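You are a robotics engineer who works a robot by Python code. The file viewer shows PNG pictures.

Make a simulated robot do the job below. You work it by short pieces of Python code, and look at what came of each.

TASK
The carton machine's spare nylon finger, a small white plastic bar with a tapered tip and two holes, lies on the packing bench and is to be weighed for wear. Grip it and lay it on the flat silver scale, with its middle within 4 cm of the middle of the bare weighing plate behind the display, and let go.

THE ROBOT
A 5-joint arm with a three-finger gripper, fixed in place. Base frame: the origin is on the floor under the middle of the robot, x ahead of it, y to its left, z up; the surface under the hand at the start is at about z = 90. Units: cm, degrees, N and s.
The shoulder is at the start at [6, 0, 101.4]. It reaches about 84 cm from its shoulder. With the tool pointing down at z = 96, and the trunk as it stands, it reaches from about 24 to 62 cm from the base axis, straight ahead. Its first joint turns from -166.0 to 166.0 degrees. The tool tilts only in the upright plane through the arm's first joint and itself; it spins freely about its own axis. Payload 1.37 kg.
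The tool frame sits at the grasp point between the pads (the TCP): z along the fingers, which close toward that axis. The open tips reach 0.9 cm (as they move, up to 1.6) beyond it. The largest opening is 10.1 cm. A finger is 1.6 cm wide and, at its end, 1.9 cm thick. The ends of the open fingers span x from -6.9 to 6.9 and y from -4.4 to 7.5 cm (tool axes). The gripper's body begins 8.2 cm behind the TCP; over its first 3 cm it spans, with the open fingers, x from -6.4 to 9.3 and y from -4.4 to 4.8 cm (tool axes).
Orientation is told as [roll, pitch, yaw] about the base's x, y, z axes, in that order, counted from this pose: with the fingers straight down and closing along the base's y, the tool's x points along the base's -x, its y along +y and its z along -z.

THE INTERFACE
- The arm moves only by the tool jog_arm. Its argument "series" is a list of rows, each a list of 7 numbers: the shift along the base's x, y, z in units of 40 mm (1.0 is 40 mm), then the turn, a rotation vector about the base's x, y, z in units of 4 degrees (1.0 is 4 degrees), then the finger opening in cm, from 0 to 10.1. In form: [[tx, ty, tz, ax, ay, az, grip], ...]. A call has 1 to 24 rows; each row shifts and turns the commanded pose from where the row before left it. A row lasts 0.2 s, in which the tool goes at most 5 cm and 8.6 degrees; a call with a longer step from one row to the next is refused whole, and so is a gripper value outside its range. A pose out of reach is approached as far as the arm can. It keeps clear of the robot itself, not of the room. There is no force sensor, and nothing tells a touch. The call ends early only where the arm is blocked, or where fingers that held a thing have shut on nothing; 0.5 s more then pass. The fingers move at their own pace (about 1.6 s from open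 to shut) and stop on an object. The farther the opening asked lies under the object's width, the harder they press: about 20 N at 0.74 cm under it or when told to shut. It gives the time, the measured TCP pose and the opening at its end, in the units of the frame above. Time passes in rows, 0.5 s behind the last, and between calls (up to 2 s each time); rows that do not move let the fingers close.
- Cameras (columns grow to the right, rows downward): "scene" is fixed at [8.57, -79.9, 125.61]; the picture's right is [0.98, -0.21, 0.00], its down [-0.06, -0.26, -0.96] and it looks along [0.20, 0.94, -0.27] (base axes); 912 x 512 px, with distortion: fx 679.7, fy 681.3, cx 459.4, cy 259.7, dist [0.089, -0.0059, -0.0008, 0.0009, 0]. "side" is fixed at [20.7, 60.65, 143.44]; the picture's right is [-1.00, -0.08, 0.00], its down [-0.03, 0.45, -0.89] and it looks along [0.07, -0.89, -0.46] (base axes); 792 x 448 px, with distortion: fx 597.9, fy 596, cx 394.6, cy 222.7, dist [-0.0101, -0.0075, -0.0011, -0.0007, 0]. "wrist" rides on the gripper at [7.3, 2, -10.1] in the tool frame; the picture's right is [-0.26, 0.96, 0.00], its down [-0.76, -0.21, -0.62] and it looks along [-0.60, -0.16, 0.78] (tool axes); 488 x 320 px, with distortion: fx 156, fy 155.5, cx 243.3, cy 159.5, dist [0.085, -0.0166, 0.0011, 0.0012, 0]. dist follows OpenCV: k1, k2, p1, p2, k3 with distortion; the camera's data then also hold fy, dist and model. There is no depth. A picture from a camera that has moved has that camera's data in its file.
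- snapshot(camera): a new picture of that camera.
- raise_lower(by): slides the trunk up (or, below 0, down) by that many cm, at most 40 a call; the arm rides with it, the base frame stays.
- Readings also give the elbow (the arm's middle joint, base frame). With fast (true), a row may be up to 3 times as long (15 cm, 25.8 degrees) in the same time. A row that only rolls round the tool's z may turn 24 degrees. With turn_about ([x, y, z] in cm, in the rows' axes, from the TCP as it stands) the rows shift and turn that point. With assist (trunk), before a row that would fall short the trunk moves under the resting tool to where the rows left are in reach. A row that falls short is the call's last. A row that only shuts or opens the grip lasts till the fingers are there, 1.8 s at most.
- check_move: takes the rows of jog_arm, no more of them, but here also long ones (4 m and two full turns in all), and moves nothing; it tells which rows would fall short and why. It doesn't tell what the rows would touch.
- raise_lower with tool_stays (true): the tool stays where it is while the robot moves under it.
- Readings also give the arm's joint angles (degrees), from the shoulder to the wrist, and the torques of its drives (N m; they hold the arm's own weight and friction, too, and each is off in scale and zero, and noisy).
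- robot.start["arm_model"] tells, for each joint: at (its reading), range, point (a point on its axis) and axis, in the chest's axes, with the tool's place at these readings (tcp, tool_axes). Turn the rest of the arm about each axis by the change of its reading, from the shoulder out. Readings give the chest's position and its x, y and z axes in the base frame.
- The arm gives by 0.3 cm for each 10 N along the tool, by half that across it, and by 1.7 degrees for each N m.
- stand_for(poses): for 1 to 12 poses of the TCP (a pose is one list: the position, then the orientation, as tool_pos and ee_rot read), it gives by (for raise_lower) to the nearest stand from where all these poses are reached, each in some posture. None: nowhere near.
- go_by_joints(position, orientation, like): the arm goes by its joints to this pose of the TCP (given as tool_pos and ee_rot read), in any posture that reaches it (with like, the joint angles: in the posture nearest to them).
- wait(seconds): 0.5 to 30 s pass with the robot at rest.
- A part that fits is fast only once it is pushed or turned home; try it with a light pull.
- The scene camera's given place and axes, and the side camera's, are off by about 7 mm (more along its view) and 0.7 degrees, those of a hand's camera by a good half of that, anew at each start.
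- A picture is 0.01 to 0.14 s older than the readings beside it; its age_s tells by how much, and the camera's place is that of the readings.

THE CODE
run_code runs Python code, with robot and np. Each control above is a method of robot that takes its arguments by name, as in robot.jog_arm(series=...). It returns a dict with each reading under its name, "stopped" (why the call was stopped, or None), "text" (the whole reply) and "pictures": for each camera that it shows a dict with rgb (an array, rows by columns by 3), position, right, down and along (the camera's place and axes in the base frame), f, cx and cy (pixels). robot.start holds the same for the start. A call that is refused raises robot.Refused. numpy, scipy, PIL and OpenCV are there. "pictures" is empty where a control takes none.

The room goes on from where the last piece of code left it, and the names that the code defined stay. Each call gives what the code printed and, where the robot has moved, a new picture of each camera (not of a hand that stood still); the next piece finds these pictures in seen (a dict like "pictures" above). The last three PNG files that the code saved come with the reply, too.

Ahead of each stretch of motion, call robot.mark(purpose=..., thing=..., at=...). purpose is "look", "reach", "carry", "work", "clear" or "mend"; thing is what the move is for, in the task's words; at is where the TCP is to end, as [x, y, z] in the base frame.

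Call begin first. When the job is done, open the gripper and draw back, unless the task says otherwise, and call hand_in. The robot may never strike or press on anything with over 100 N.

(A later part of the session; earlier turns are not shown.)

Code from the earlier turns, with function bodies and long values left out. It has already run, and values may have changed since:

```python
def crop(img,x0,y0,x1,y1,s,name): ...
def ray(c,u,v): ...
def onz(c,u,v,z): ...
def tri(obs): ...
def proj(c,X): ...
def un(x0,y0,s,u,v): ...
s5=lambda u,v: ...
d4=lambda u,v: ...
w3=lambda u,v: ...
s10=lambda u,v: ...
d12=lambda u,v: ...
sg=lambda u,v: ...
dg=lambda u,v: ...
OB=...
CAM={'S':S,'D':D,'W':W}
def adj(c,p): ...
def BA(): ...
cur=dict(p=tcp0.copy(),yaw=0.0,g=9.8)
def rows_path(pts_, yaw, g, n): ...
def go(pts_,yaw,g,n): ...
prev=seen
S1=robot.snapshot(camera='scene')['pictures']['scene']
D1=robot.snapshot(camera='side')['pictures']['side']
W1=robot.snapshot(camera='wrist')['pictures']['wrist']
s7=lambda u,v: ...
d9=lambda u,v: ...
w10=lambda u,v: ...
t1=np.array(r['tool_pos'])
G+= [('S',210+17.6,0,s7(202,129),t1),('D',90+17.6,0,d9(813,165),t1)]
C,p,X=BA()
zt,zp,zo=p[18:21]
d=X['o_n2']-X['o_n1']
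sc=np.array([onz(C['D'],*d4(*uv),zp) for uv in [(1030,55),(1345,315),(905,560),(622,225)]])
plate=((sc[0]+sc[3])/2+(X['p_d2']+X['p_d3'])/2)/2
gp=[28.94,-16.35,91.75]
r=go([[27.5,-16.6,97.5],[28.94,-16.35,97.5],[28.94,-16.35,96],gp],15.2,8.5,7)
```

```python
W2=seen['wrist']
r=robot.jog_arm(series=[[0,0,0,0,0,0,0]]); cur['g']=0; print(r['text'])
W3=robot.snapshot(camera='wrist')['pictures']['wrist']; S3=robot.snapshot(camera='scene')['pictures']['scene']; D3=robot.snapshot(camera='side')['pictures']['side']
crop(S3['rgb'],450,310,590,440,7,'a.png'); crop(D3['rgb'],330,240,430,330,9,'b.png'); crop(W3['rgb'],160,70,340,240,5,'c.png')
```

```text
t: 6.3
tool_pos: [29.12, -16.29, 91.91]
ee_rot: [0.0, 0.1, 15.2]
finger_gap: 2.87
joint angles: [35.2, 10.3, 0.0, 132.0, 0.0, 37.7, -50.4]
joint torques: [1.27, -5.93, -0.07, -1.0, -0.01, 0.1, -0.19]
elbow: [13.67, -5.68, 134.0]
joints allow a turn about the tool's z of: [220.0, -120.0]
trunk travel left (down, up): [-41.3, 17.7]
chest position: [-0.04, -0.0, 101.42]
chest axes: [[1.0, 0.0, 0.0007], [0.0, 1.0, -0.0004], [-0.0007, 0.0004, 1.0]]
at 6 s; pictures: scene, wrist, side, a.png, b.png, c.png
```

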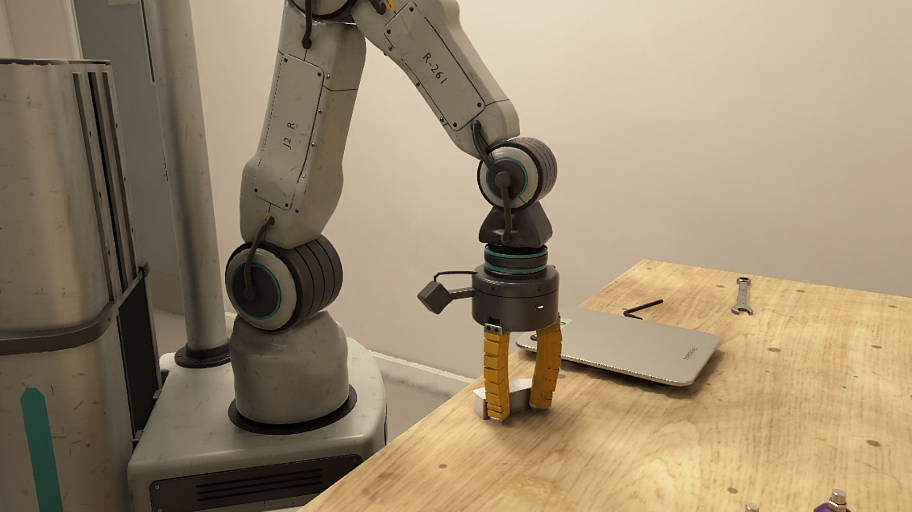

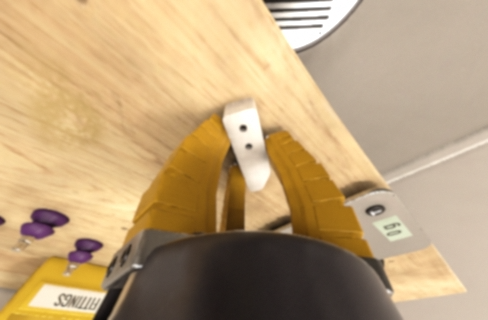

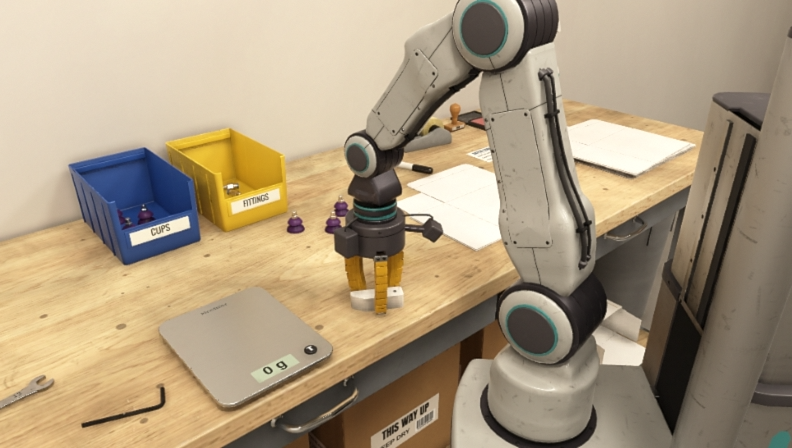

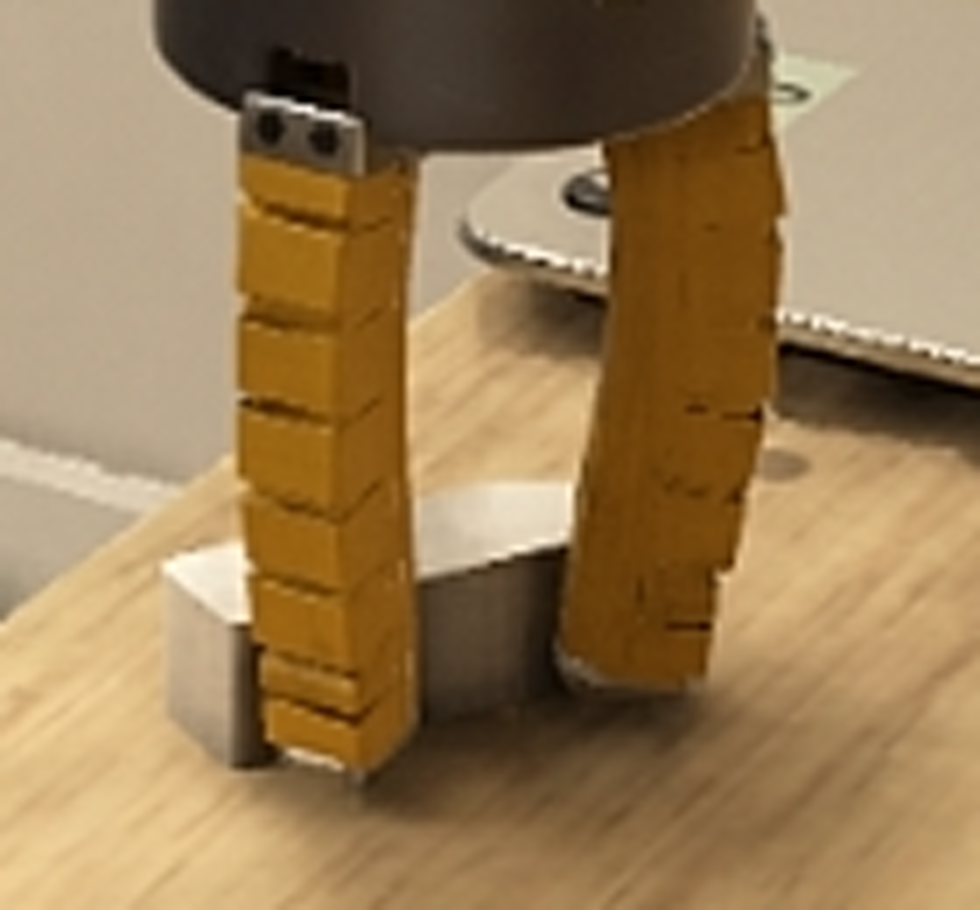

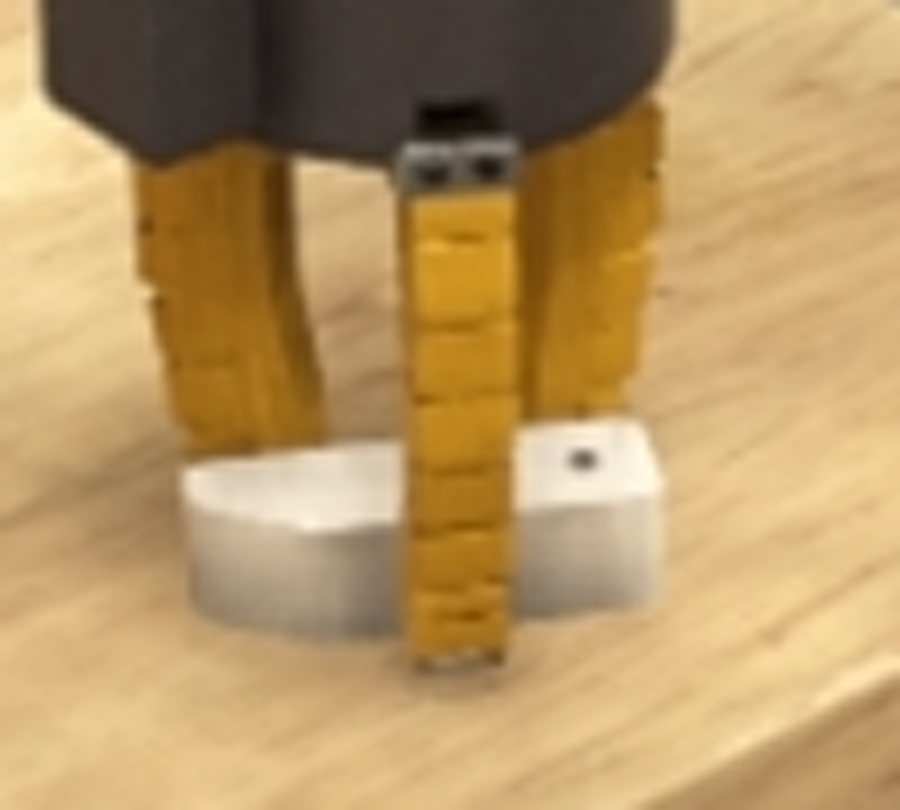

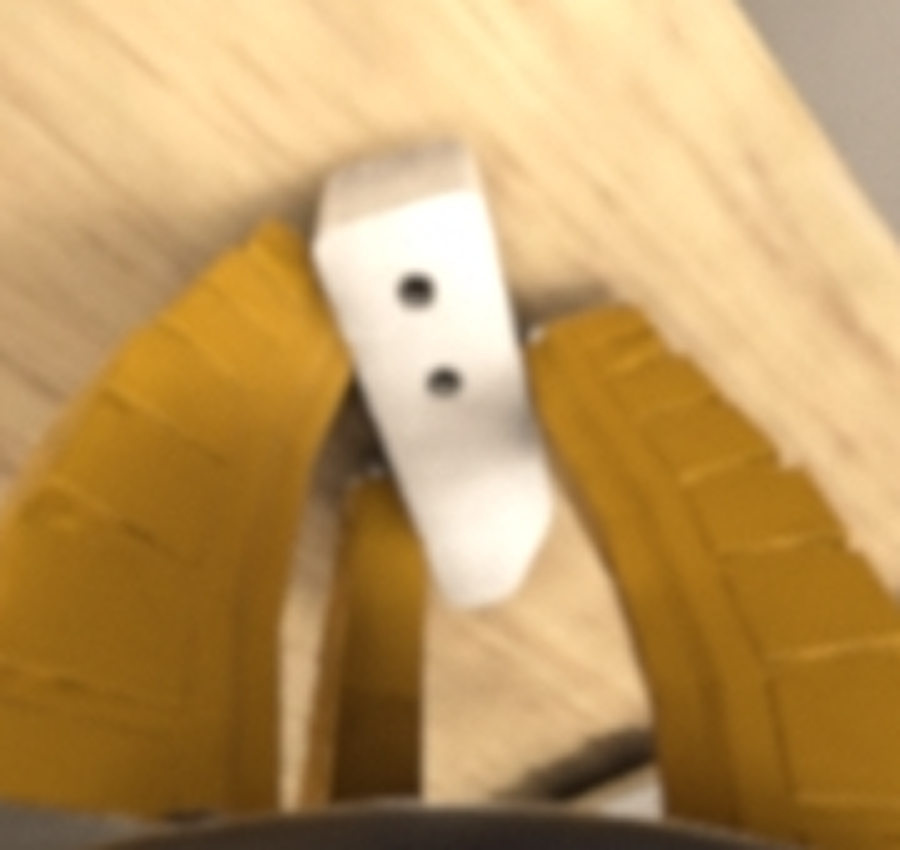

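```python
pl=[47.75,-6.15,93.7]
robot.mark(purpose="carry",thing="spare nylon finger",at=pl)
r=go([[28.94,-16.35,100],[31,-15.2,101],[47.75,-6.15,101],[47.75,-6.15,96]],15.2,0,13)
W4=robot.snapshot(camera='wrist')['pictures']['wrist']; S4=robot.snapshot(camera='scene')['pictures']['scene']; D4=robot.snapshot(camera='side')['pictures']['side']
crop(S4['rgb'],560,250,700,380,7,'a.png'); crop(D4['rgb'],180,260,300,370,8,'b.png'); crop(W4['rgb'],160,70,340,240,5,'c.png')
```

```text
t: 10.0
tool_pos: [47.89, -6.09, 95.99]
ee_rot: [0.0, 0.1, 15.2]
finger_gap: 2.86
joint angles: [8.4, 26.0, 0.0, 95.5, 0.0, 58.5, -23.7]
joint torques: [0.91, -10.57, -0.12, -2.44, -0.02, 0.08, -0.16]
elbow: [24.02, -2.45, 130.3]
joints allow a turn about the tool's z of: [190.0, -140.0]
trunk travel left (down, up): [-41.3, 17.7]
chest position: [0.03, 0.01, 101.42]
chest axes: [[1.0, 0.0, 0.0], [0.0, 1.0, -0.0005], [0.0, 0.0005, 1.0]]
at 10 s; pictures: scene, wrist, side, a.png, b.png, c.png
```

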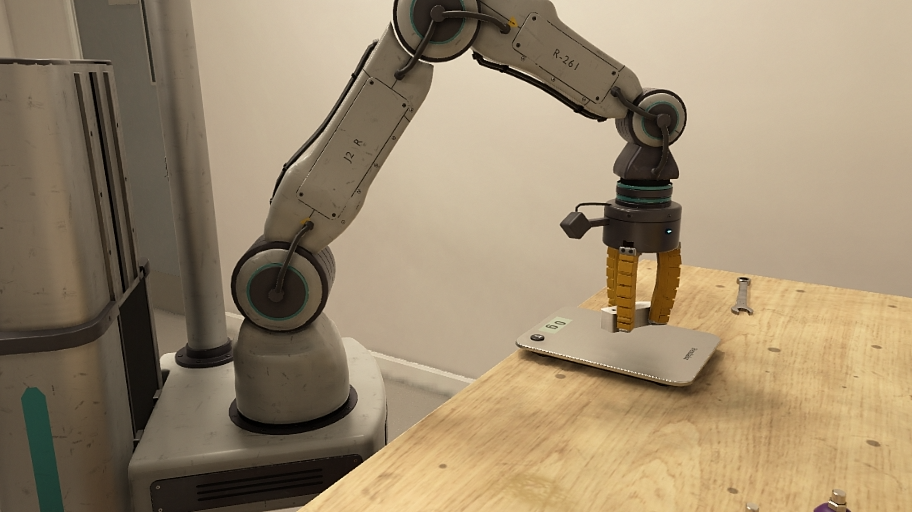

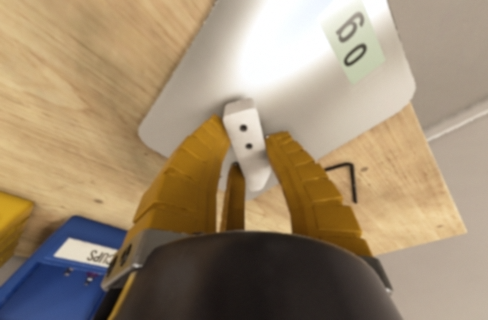

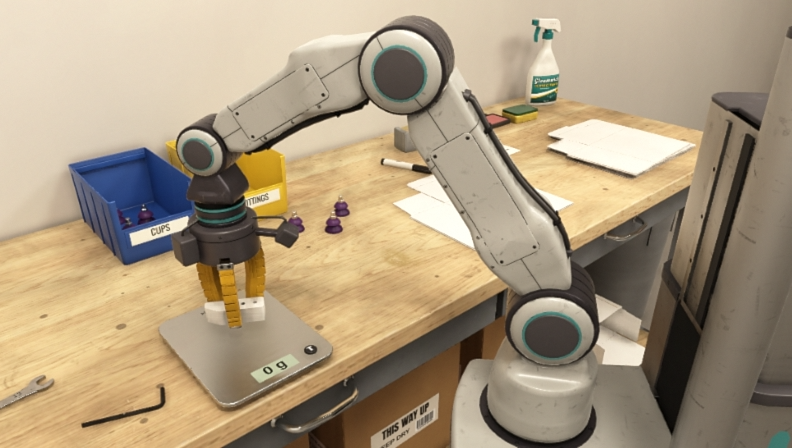

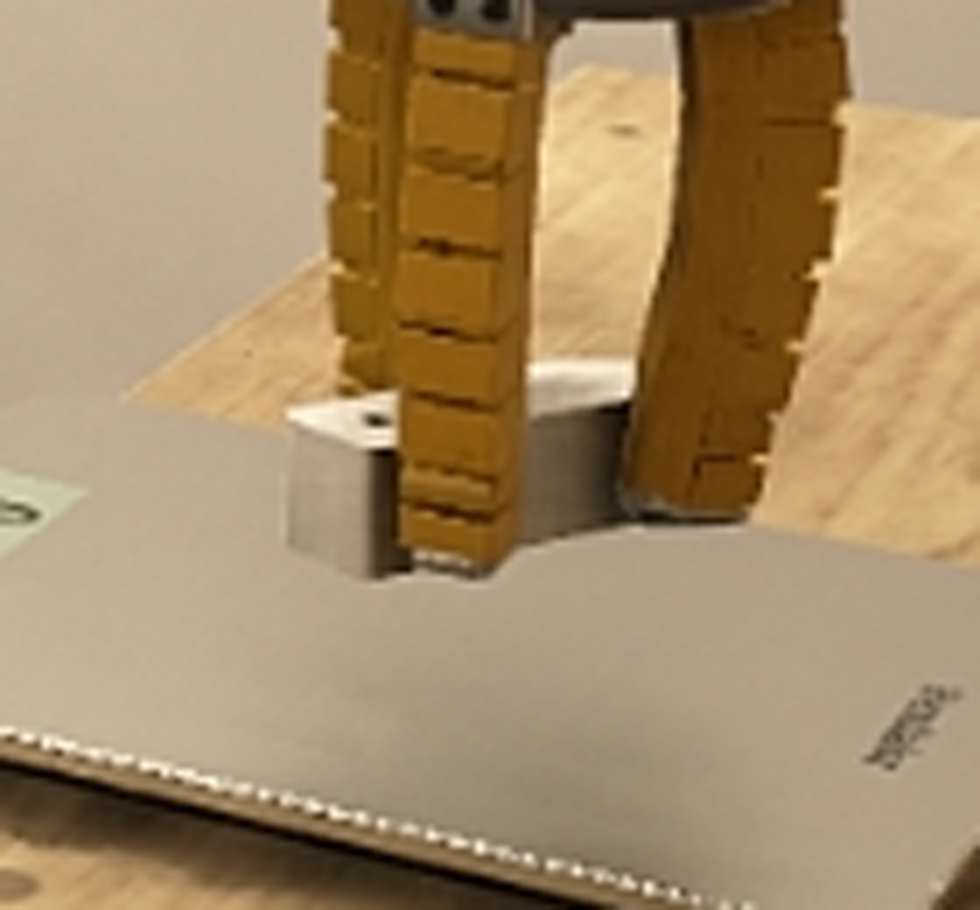

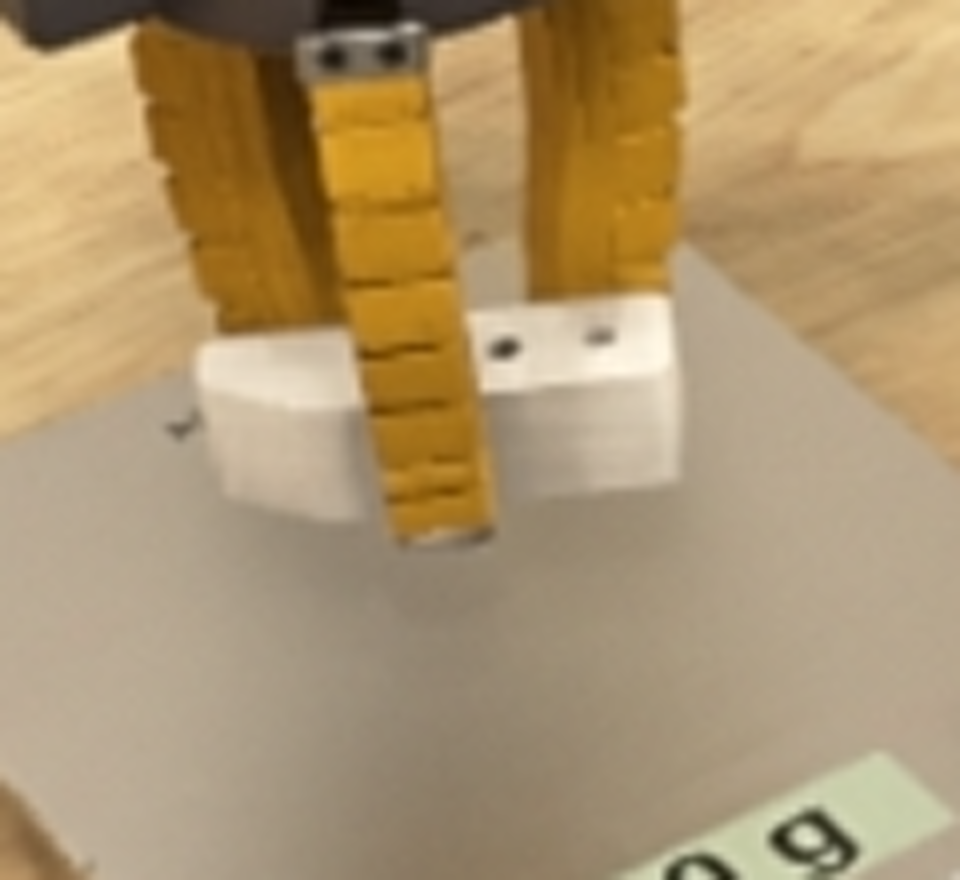

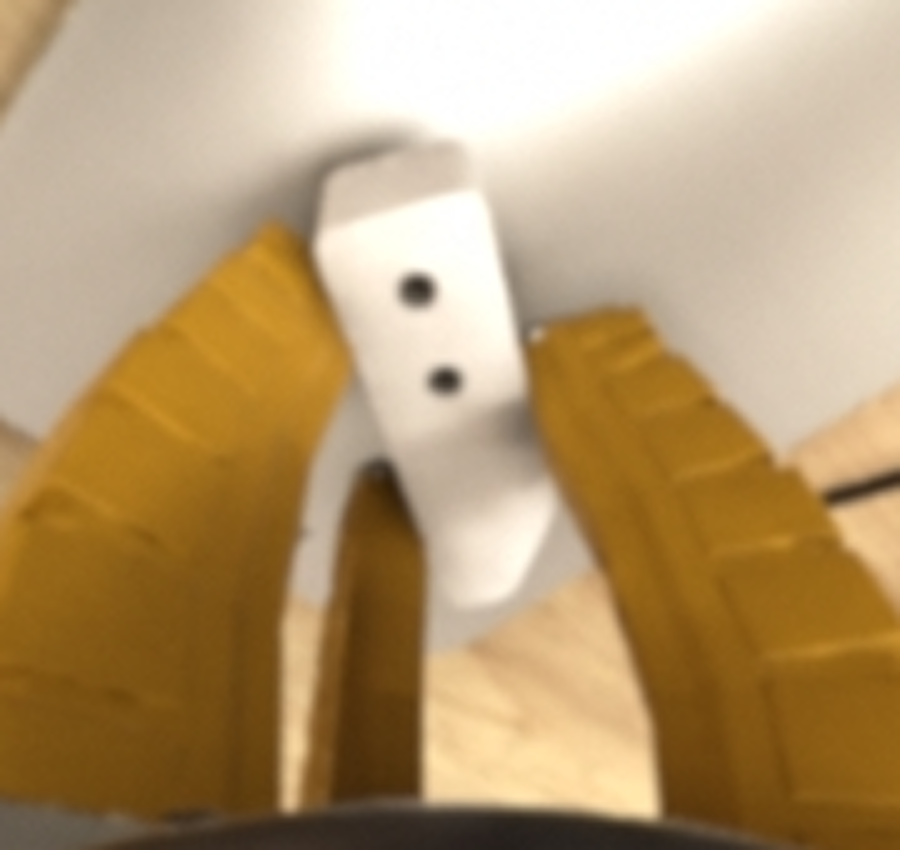

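```python
print(tri([(C['S'],*un(560,250,7,376,420)),(C['D'],*un(180,260,8,598,336))]))
pl=[47.75,-6.15,93.75]
robot.mark(purpose="carry",thing="spare nylon finger",at=pl)
r=go([pl],15.2,0,4)
```

```text
(array([44.93, -6.26, 96.26]), [np.float64(0.05), np.float64(0.05)])
t: 11.2
tool_pos: [47.71, -6.05, 93.73]
ee_rot: [0.0, 0.1, 15.2]
finger_gap: 2.86
joint angles: [8.3, 27.7, 0.0, 97.9, 0.0, 54.4, -23.6]
joint torques: [0.3, -10.35, -0.1, -2.27, -0.05, 0.08, -0.12]
elbow: [24.42, -2.57, 129.39]
joints allow a turn about the tool's z of: [190.0, -140.0]
trunk travel left (down, up): [-41.3, 17.7]
chest position: [0.03, 0.01, 101.42]
chest axes: [[1.0, 0.0, 0.0], [0.0, 1.0, -0.0005], [0.0, 0.0005, 1.0]]
at 11 s; pictures: scene, wrist, side
```

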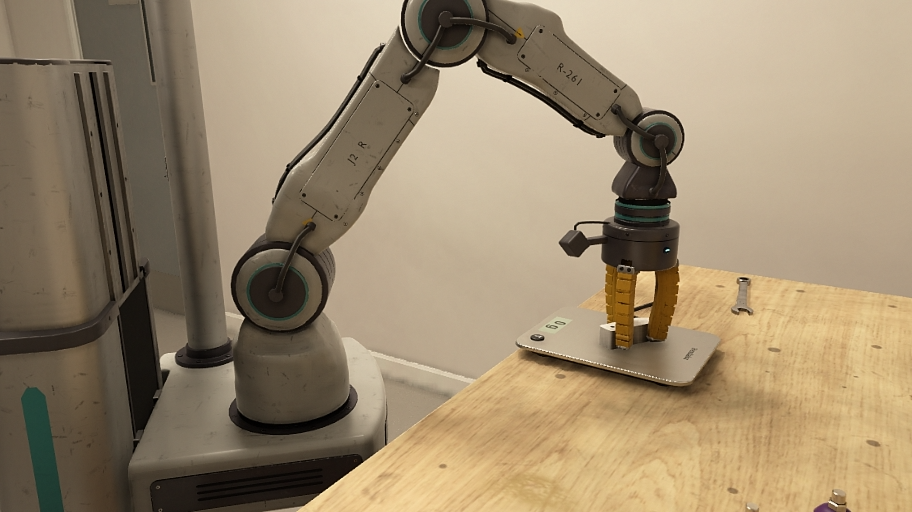

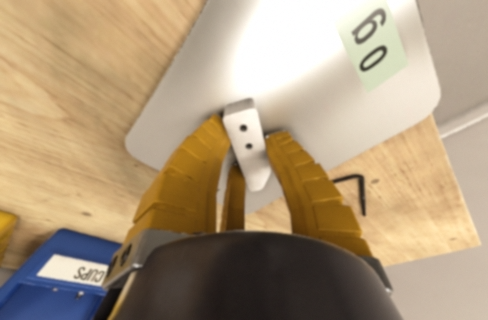

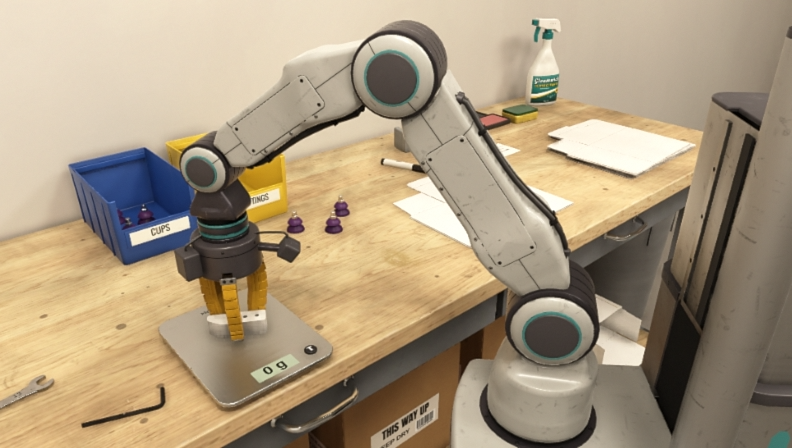

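```python
S5=robot.snapshot(camera='scene')['pictures']['scene']; D5=robot.snapshot(camera='side')['pictures']['side']
crop(S5['rgb'],580,295,680,365,12,'a.png'); crop(D5['rgb'],190,290,320,390,9,'b.png')
```

```text
at 11 s; pictures: a.png, b.png
```

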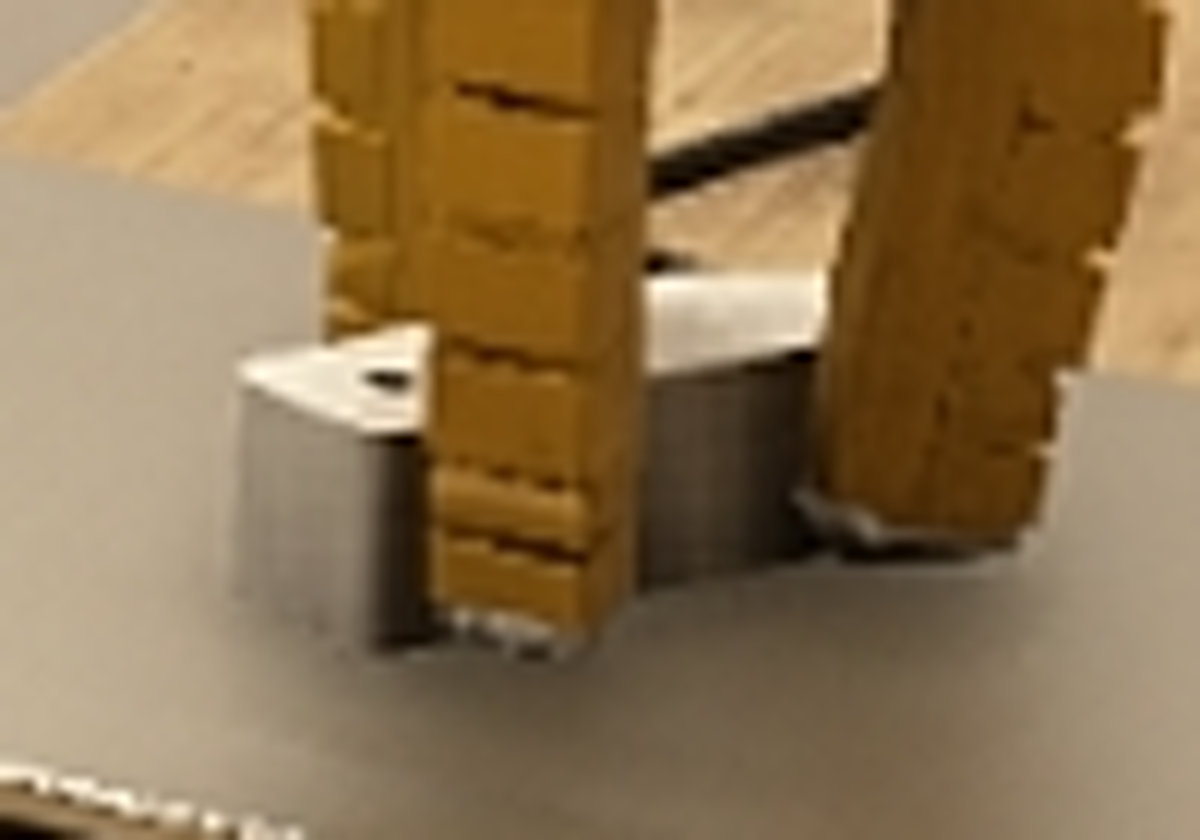

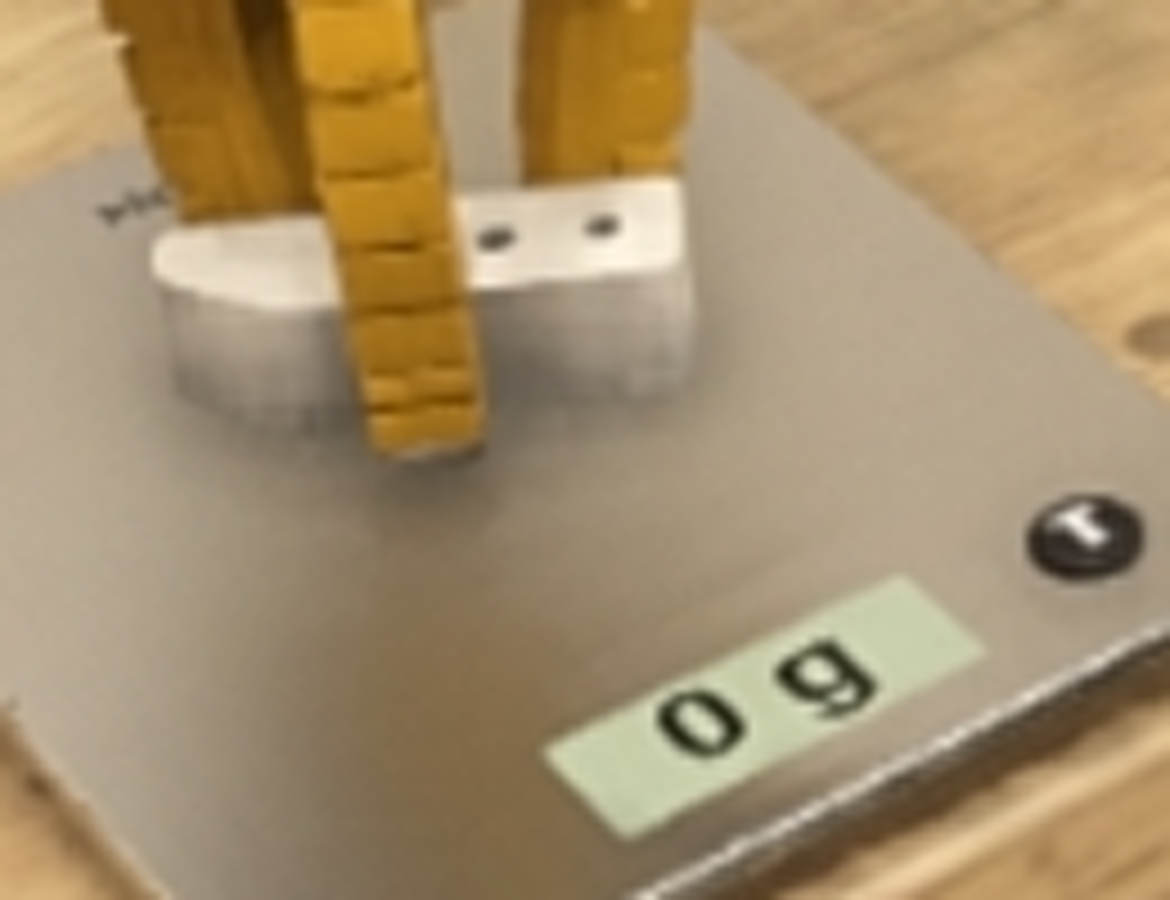

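```python
pl=[47.75,-6.15,93.62]
robot.mark(purpose="carry",thing="spare nylon finger",at=pl)
r=go([pl],15.2,0,1)
up=[47.75,-6.15,106]
robot.mark(purpose="clear",thing="spare nylon finger",at=up)
r=robot.jog_arm(series=[[0,0,0,0,0,0,8.0]]+rows_path([up],15.2,8.0,6)); cur.update(p=np.array(up),g=8.0); print(r['text'])
S6=robot.snapshot(camera='scene')['pictures']['scene']; D6=robot.snapshot(camera='side')['pictures']['side']
crop(S6['rgb'],580,295,680,365,12,'a.png'); crop(D6['rgb'],150,280,340,415,7,'b.png')
```

```text
t: 11.6
tool_pos: [47.82, -6.12, 93.74]
ee_rot: [0.0, 0.0, 15.3]
finger_gap: 2.86
joint angles: [8.4, 27.8, 0.0, 97.7, 0.0, 54.4, -23.7]
joint torques: [0.91, -9.49, -0.07, -2.03, -0.05, -0.09, -0.16]
elbow: [24.88, -2.79, 129.75]
joints allow a turn about the tool's z of: [190.0, -140.0]
trunk travel left (down, up): [-41.3, 17.7]
chest position: [0.02, 0.02, 101.42]
chest axes: [[1.0, 0.0, 0.0001], [0.0, 1.0, -0.0005], [-0.0001, 0.0005, 1.0]]
t: 14.5
tool_pos: [47.92, -6.25, 106.07]
ee_rot: [-0.1, -0.1, 15.3]
finger_gap: 7.86
joint angles: [8.4, 21.8, 0.0, 79.8, 0.0, 78.3, -23.7]
joint torques: [0.62, -9.38, -0.02, -2.68, -0.04, 0.12, -0.14]
elbow: [21.55, -2.13, 131.64]
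joints allow a turn about the tool's z of: [190.0, -140.0]
trunk travel left (down, up): [-41.3, 17.7]
chest position: [0.03, 0.01, 101.42]
chest axes: [[1.0, 0.0, 0.0], [0.0, 1.0, -0.0005], [0.0, 0.0005, 1.0]]
at 14 s; pictures: scene, wrist, side, a.png, b.png
```

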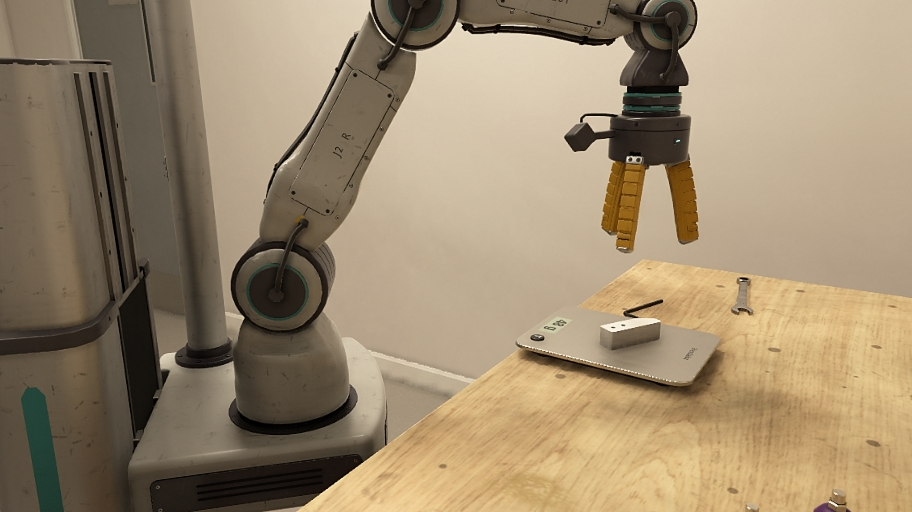

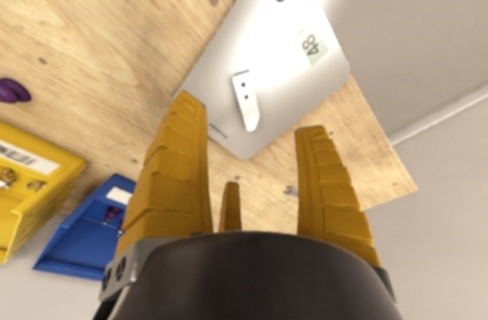

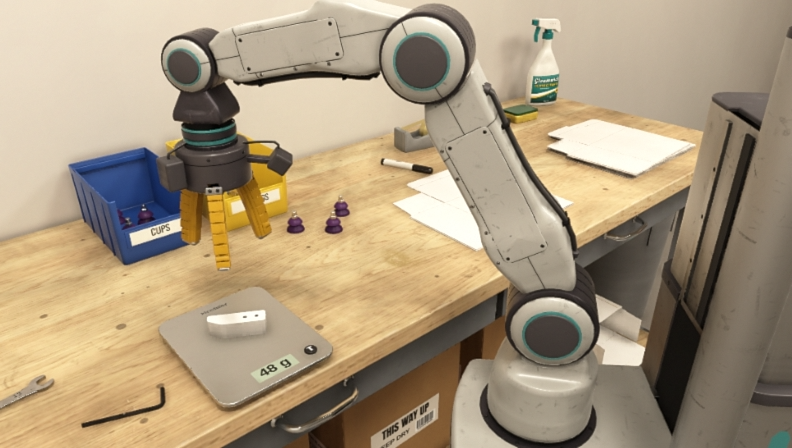

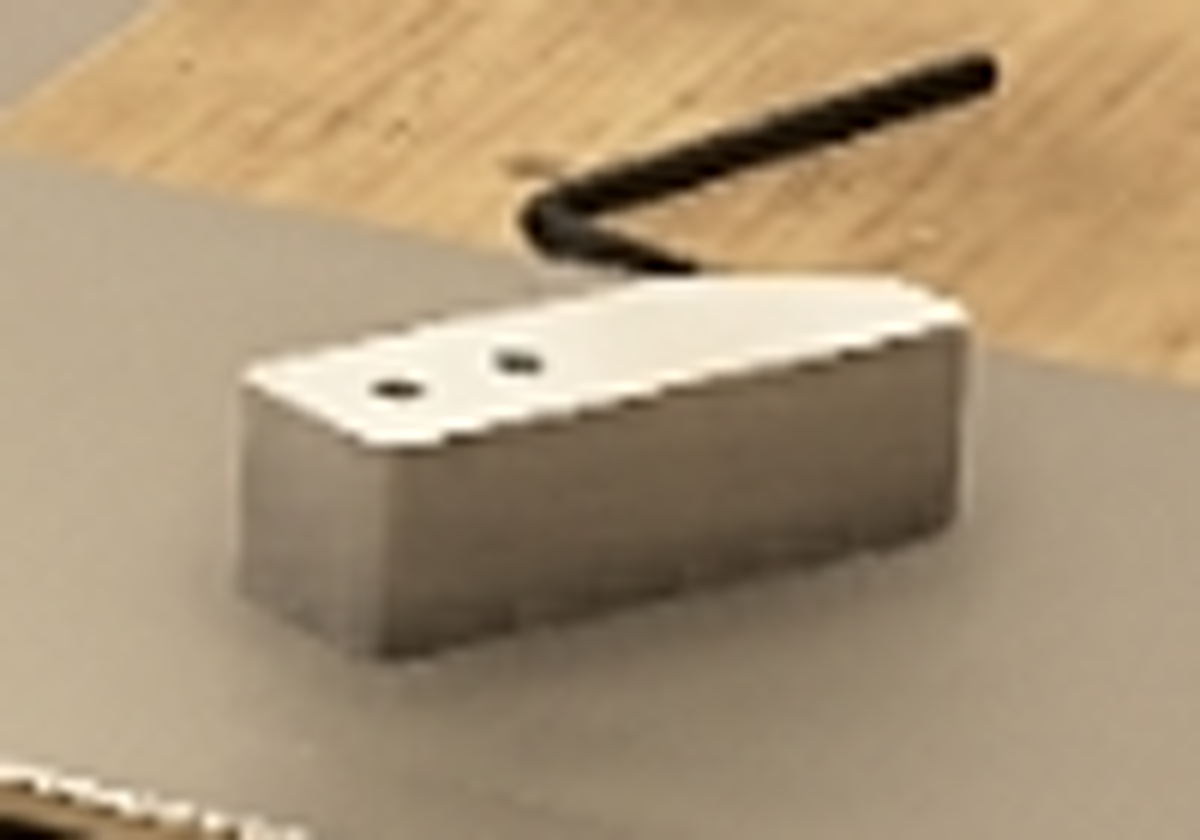

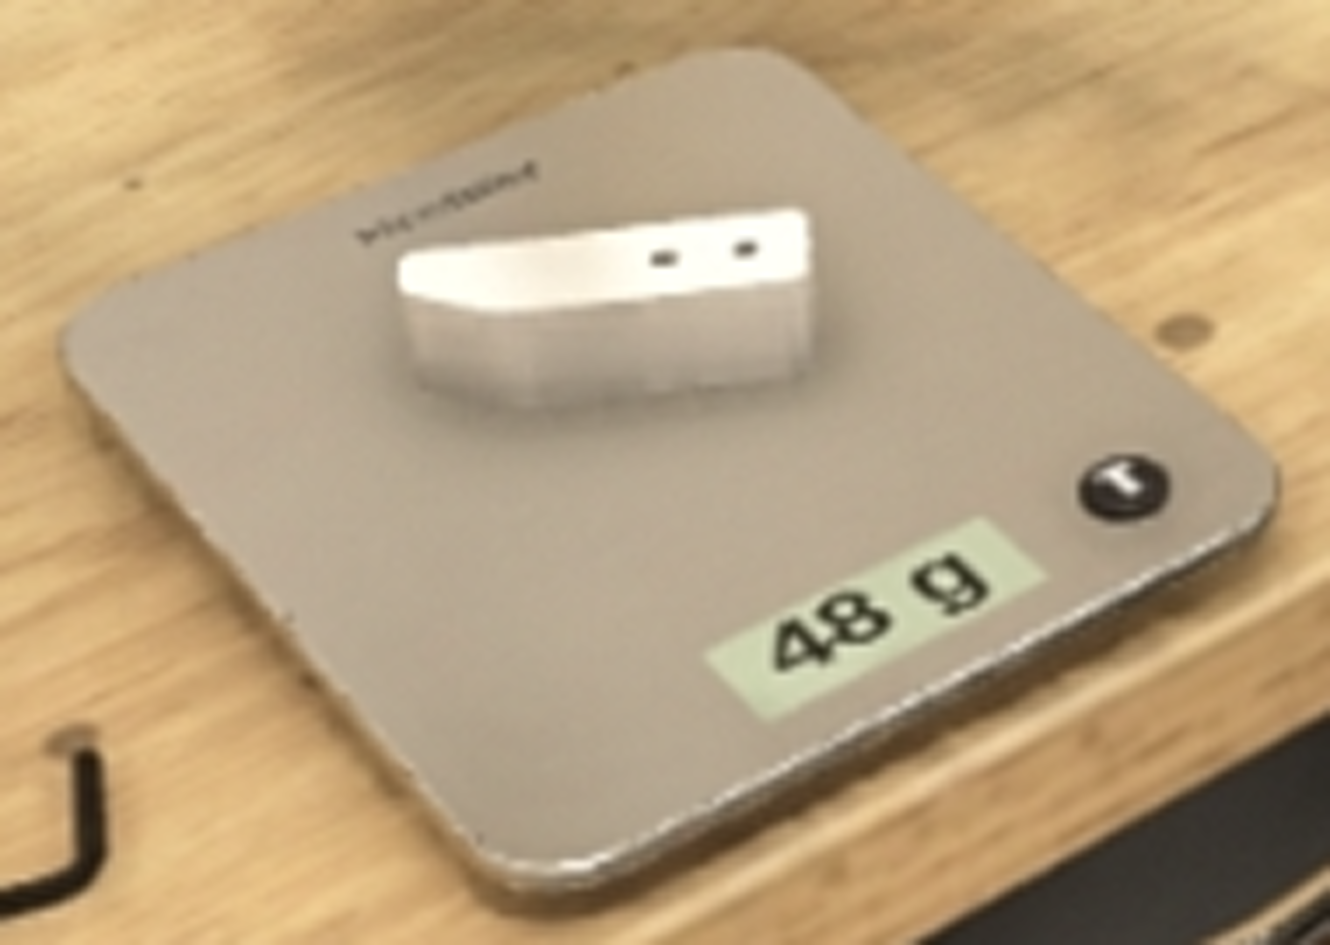

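```python
a=tri([(C['S'],*un(580,295,12,243,376)),(C['D'],*un(150,280,7,810,273))])
b=tri([(C['S'],*un(580,295,12,968,320)),(C['D'],*un(150,280,7,399,256))])
m=(a[0]+b[0])/2; print(a,b,m,np.linalg.norm((m-plate)[:2]))
```

```text
(array([43.52, -5.63, 93.95]), [np.float64(0.03), np.float64(0.03)]) (array([51.75, -5.53, 93.94]), [np.float64(0.08), np.float64(0.08)]) [47.635 -5.58  93.945] 0.09767245101814057
at 14 s; pictures: none, as the robot has not moved
```

Request:
hand_in()

```text
Handed in.
```

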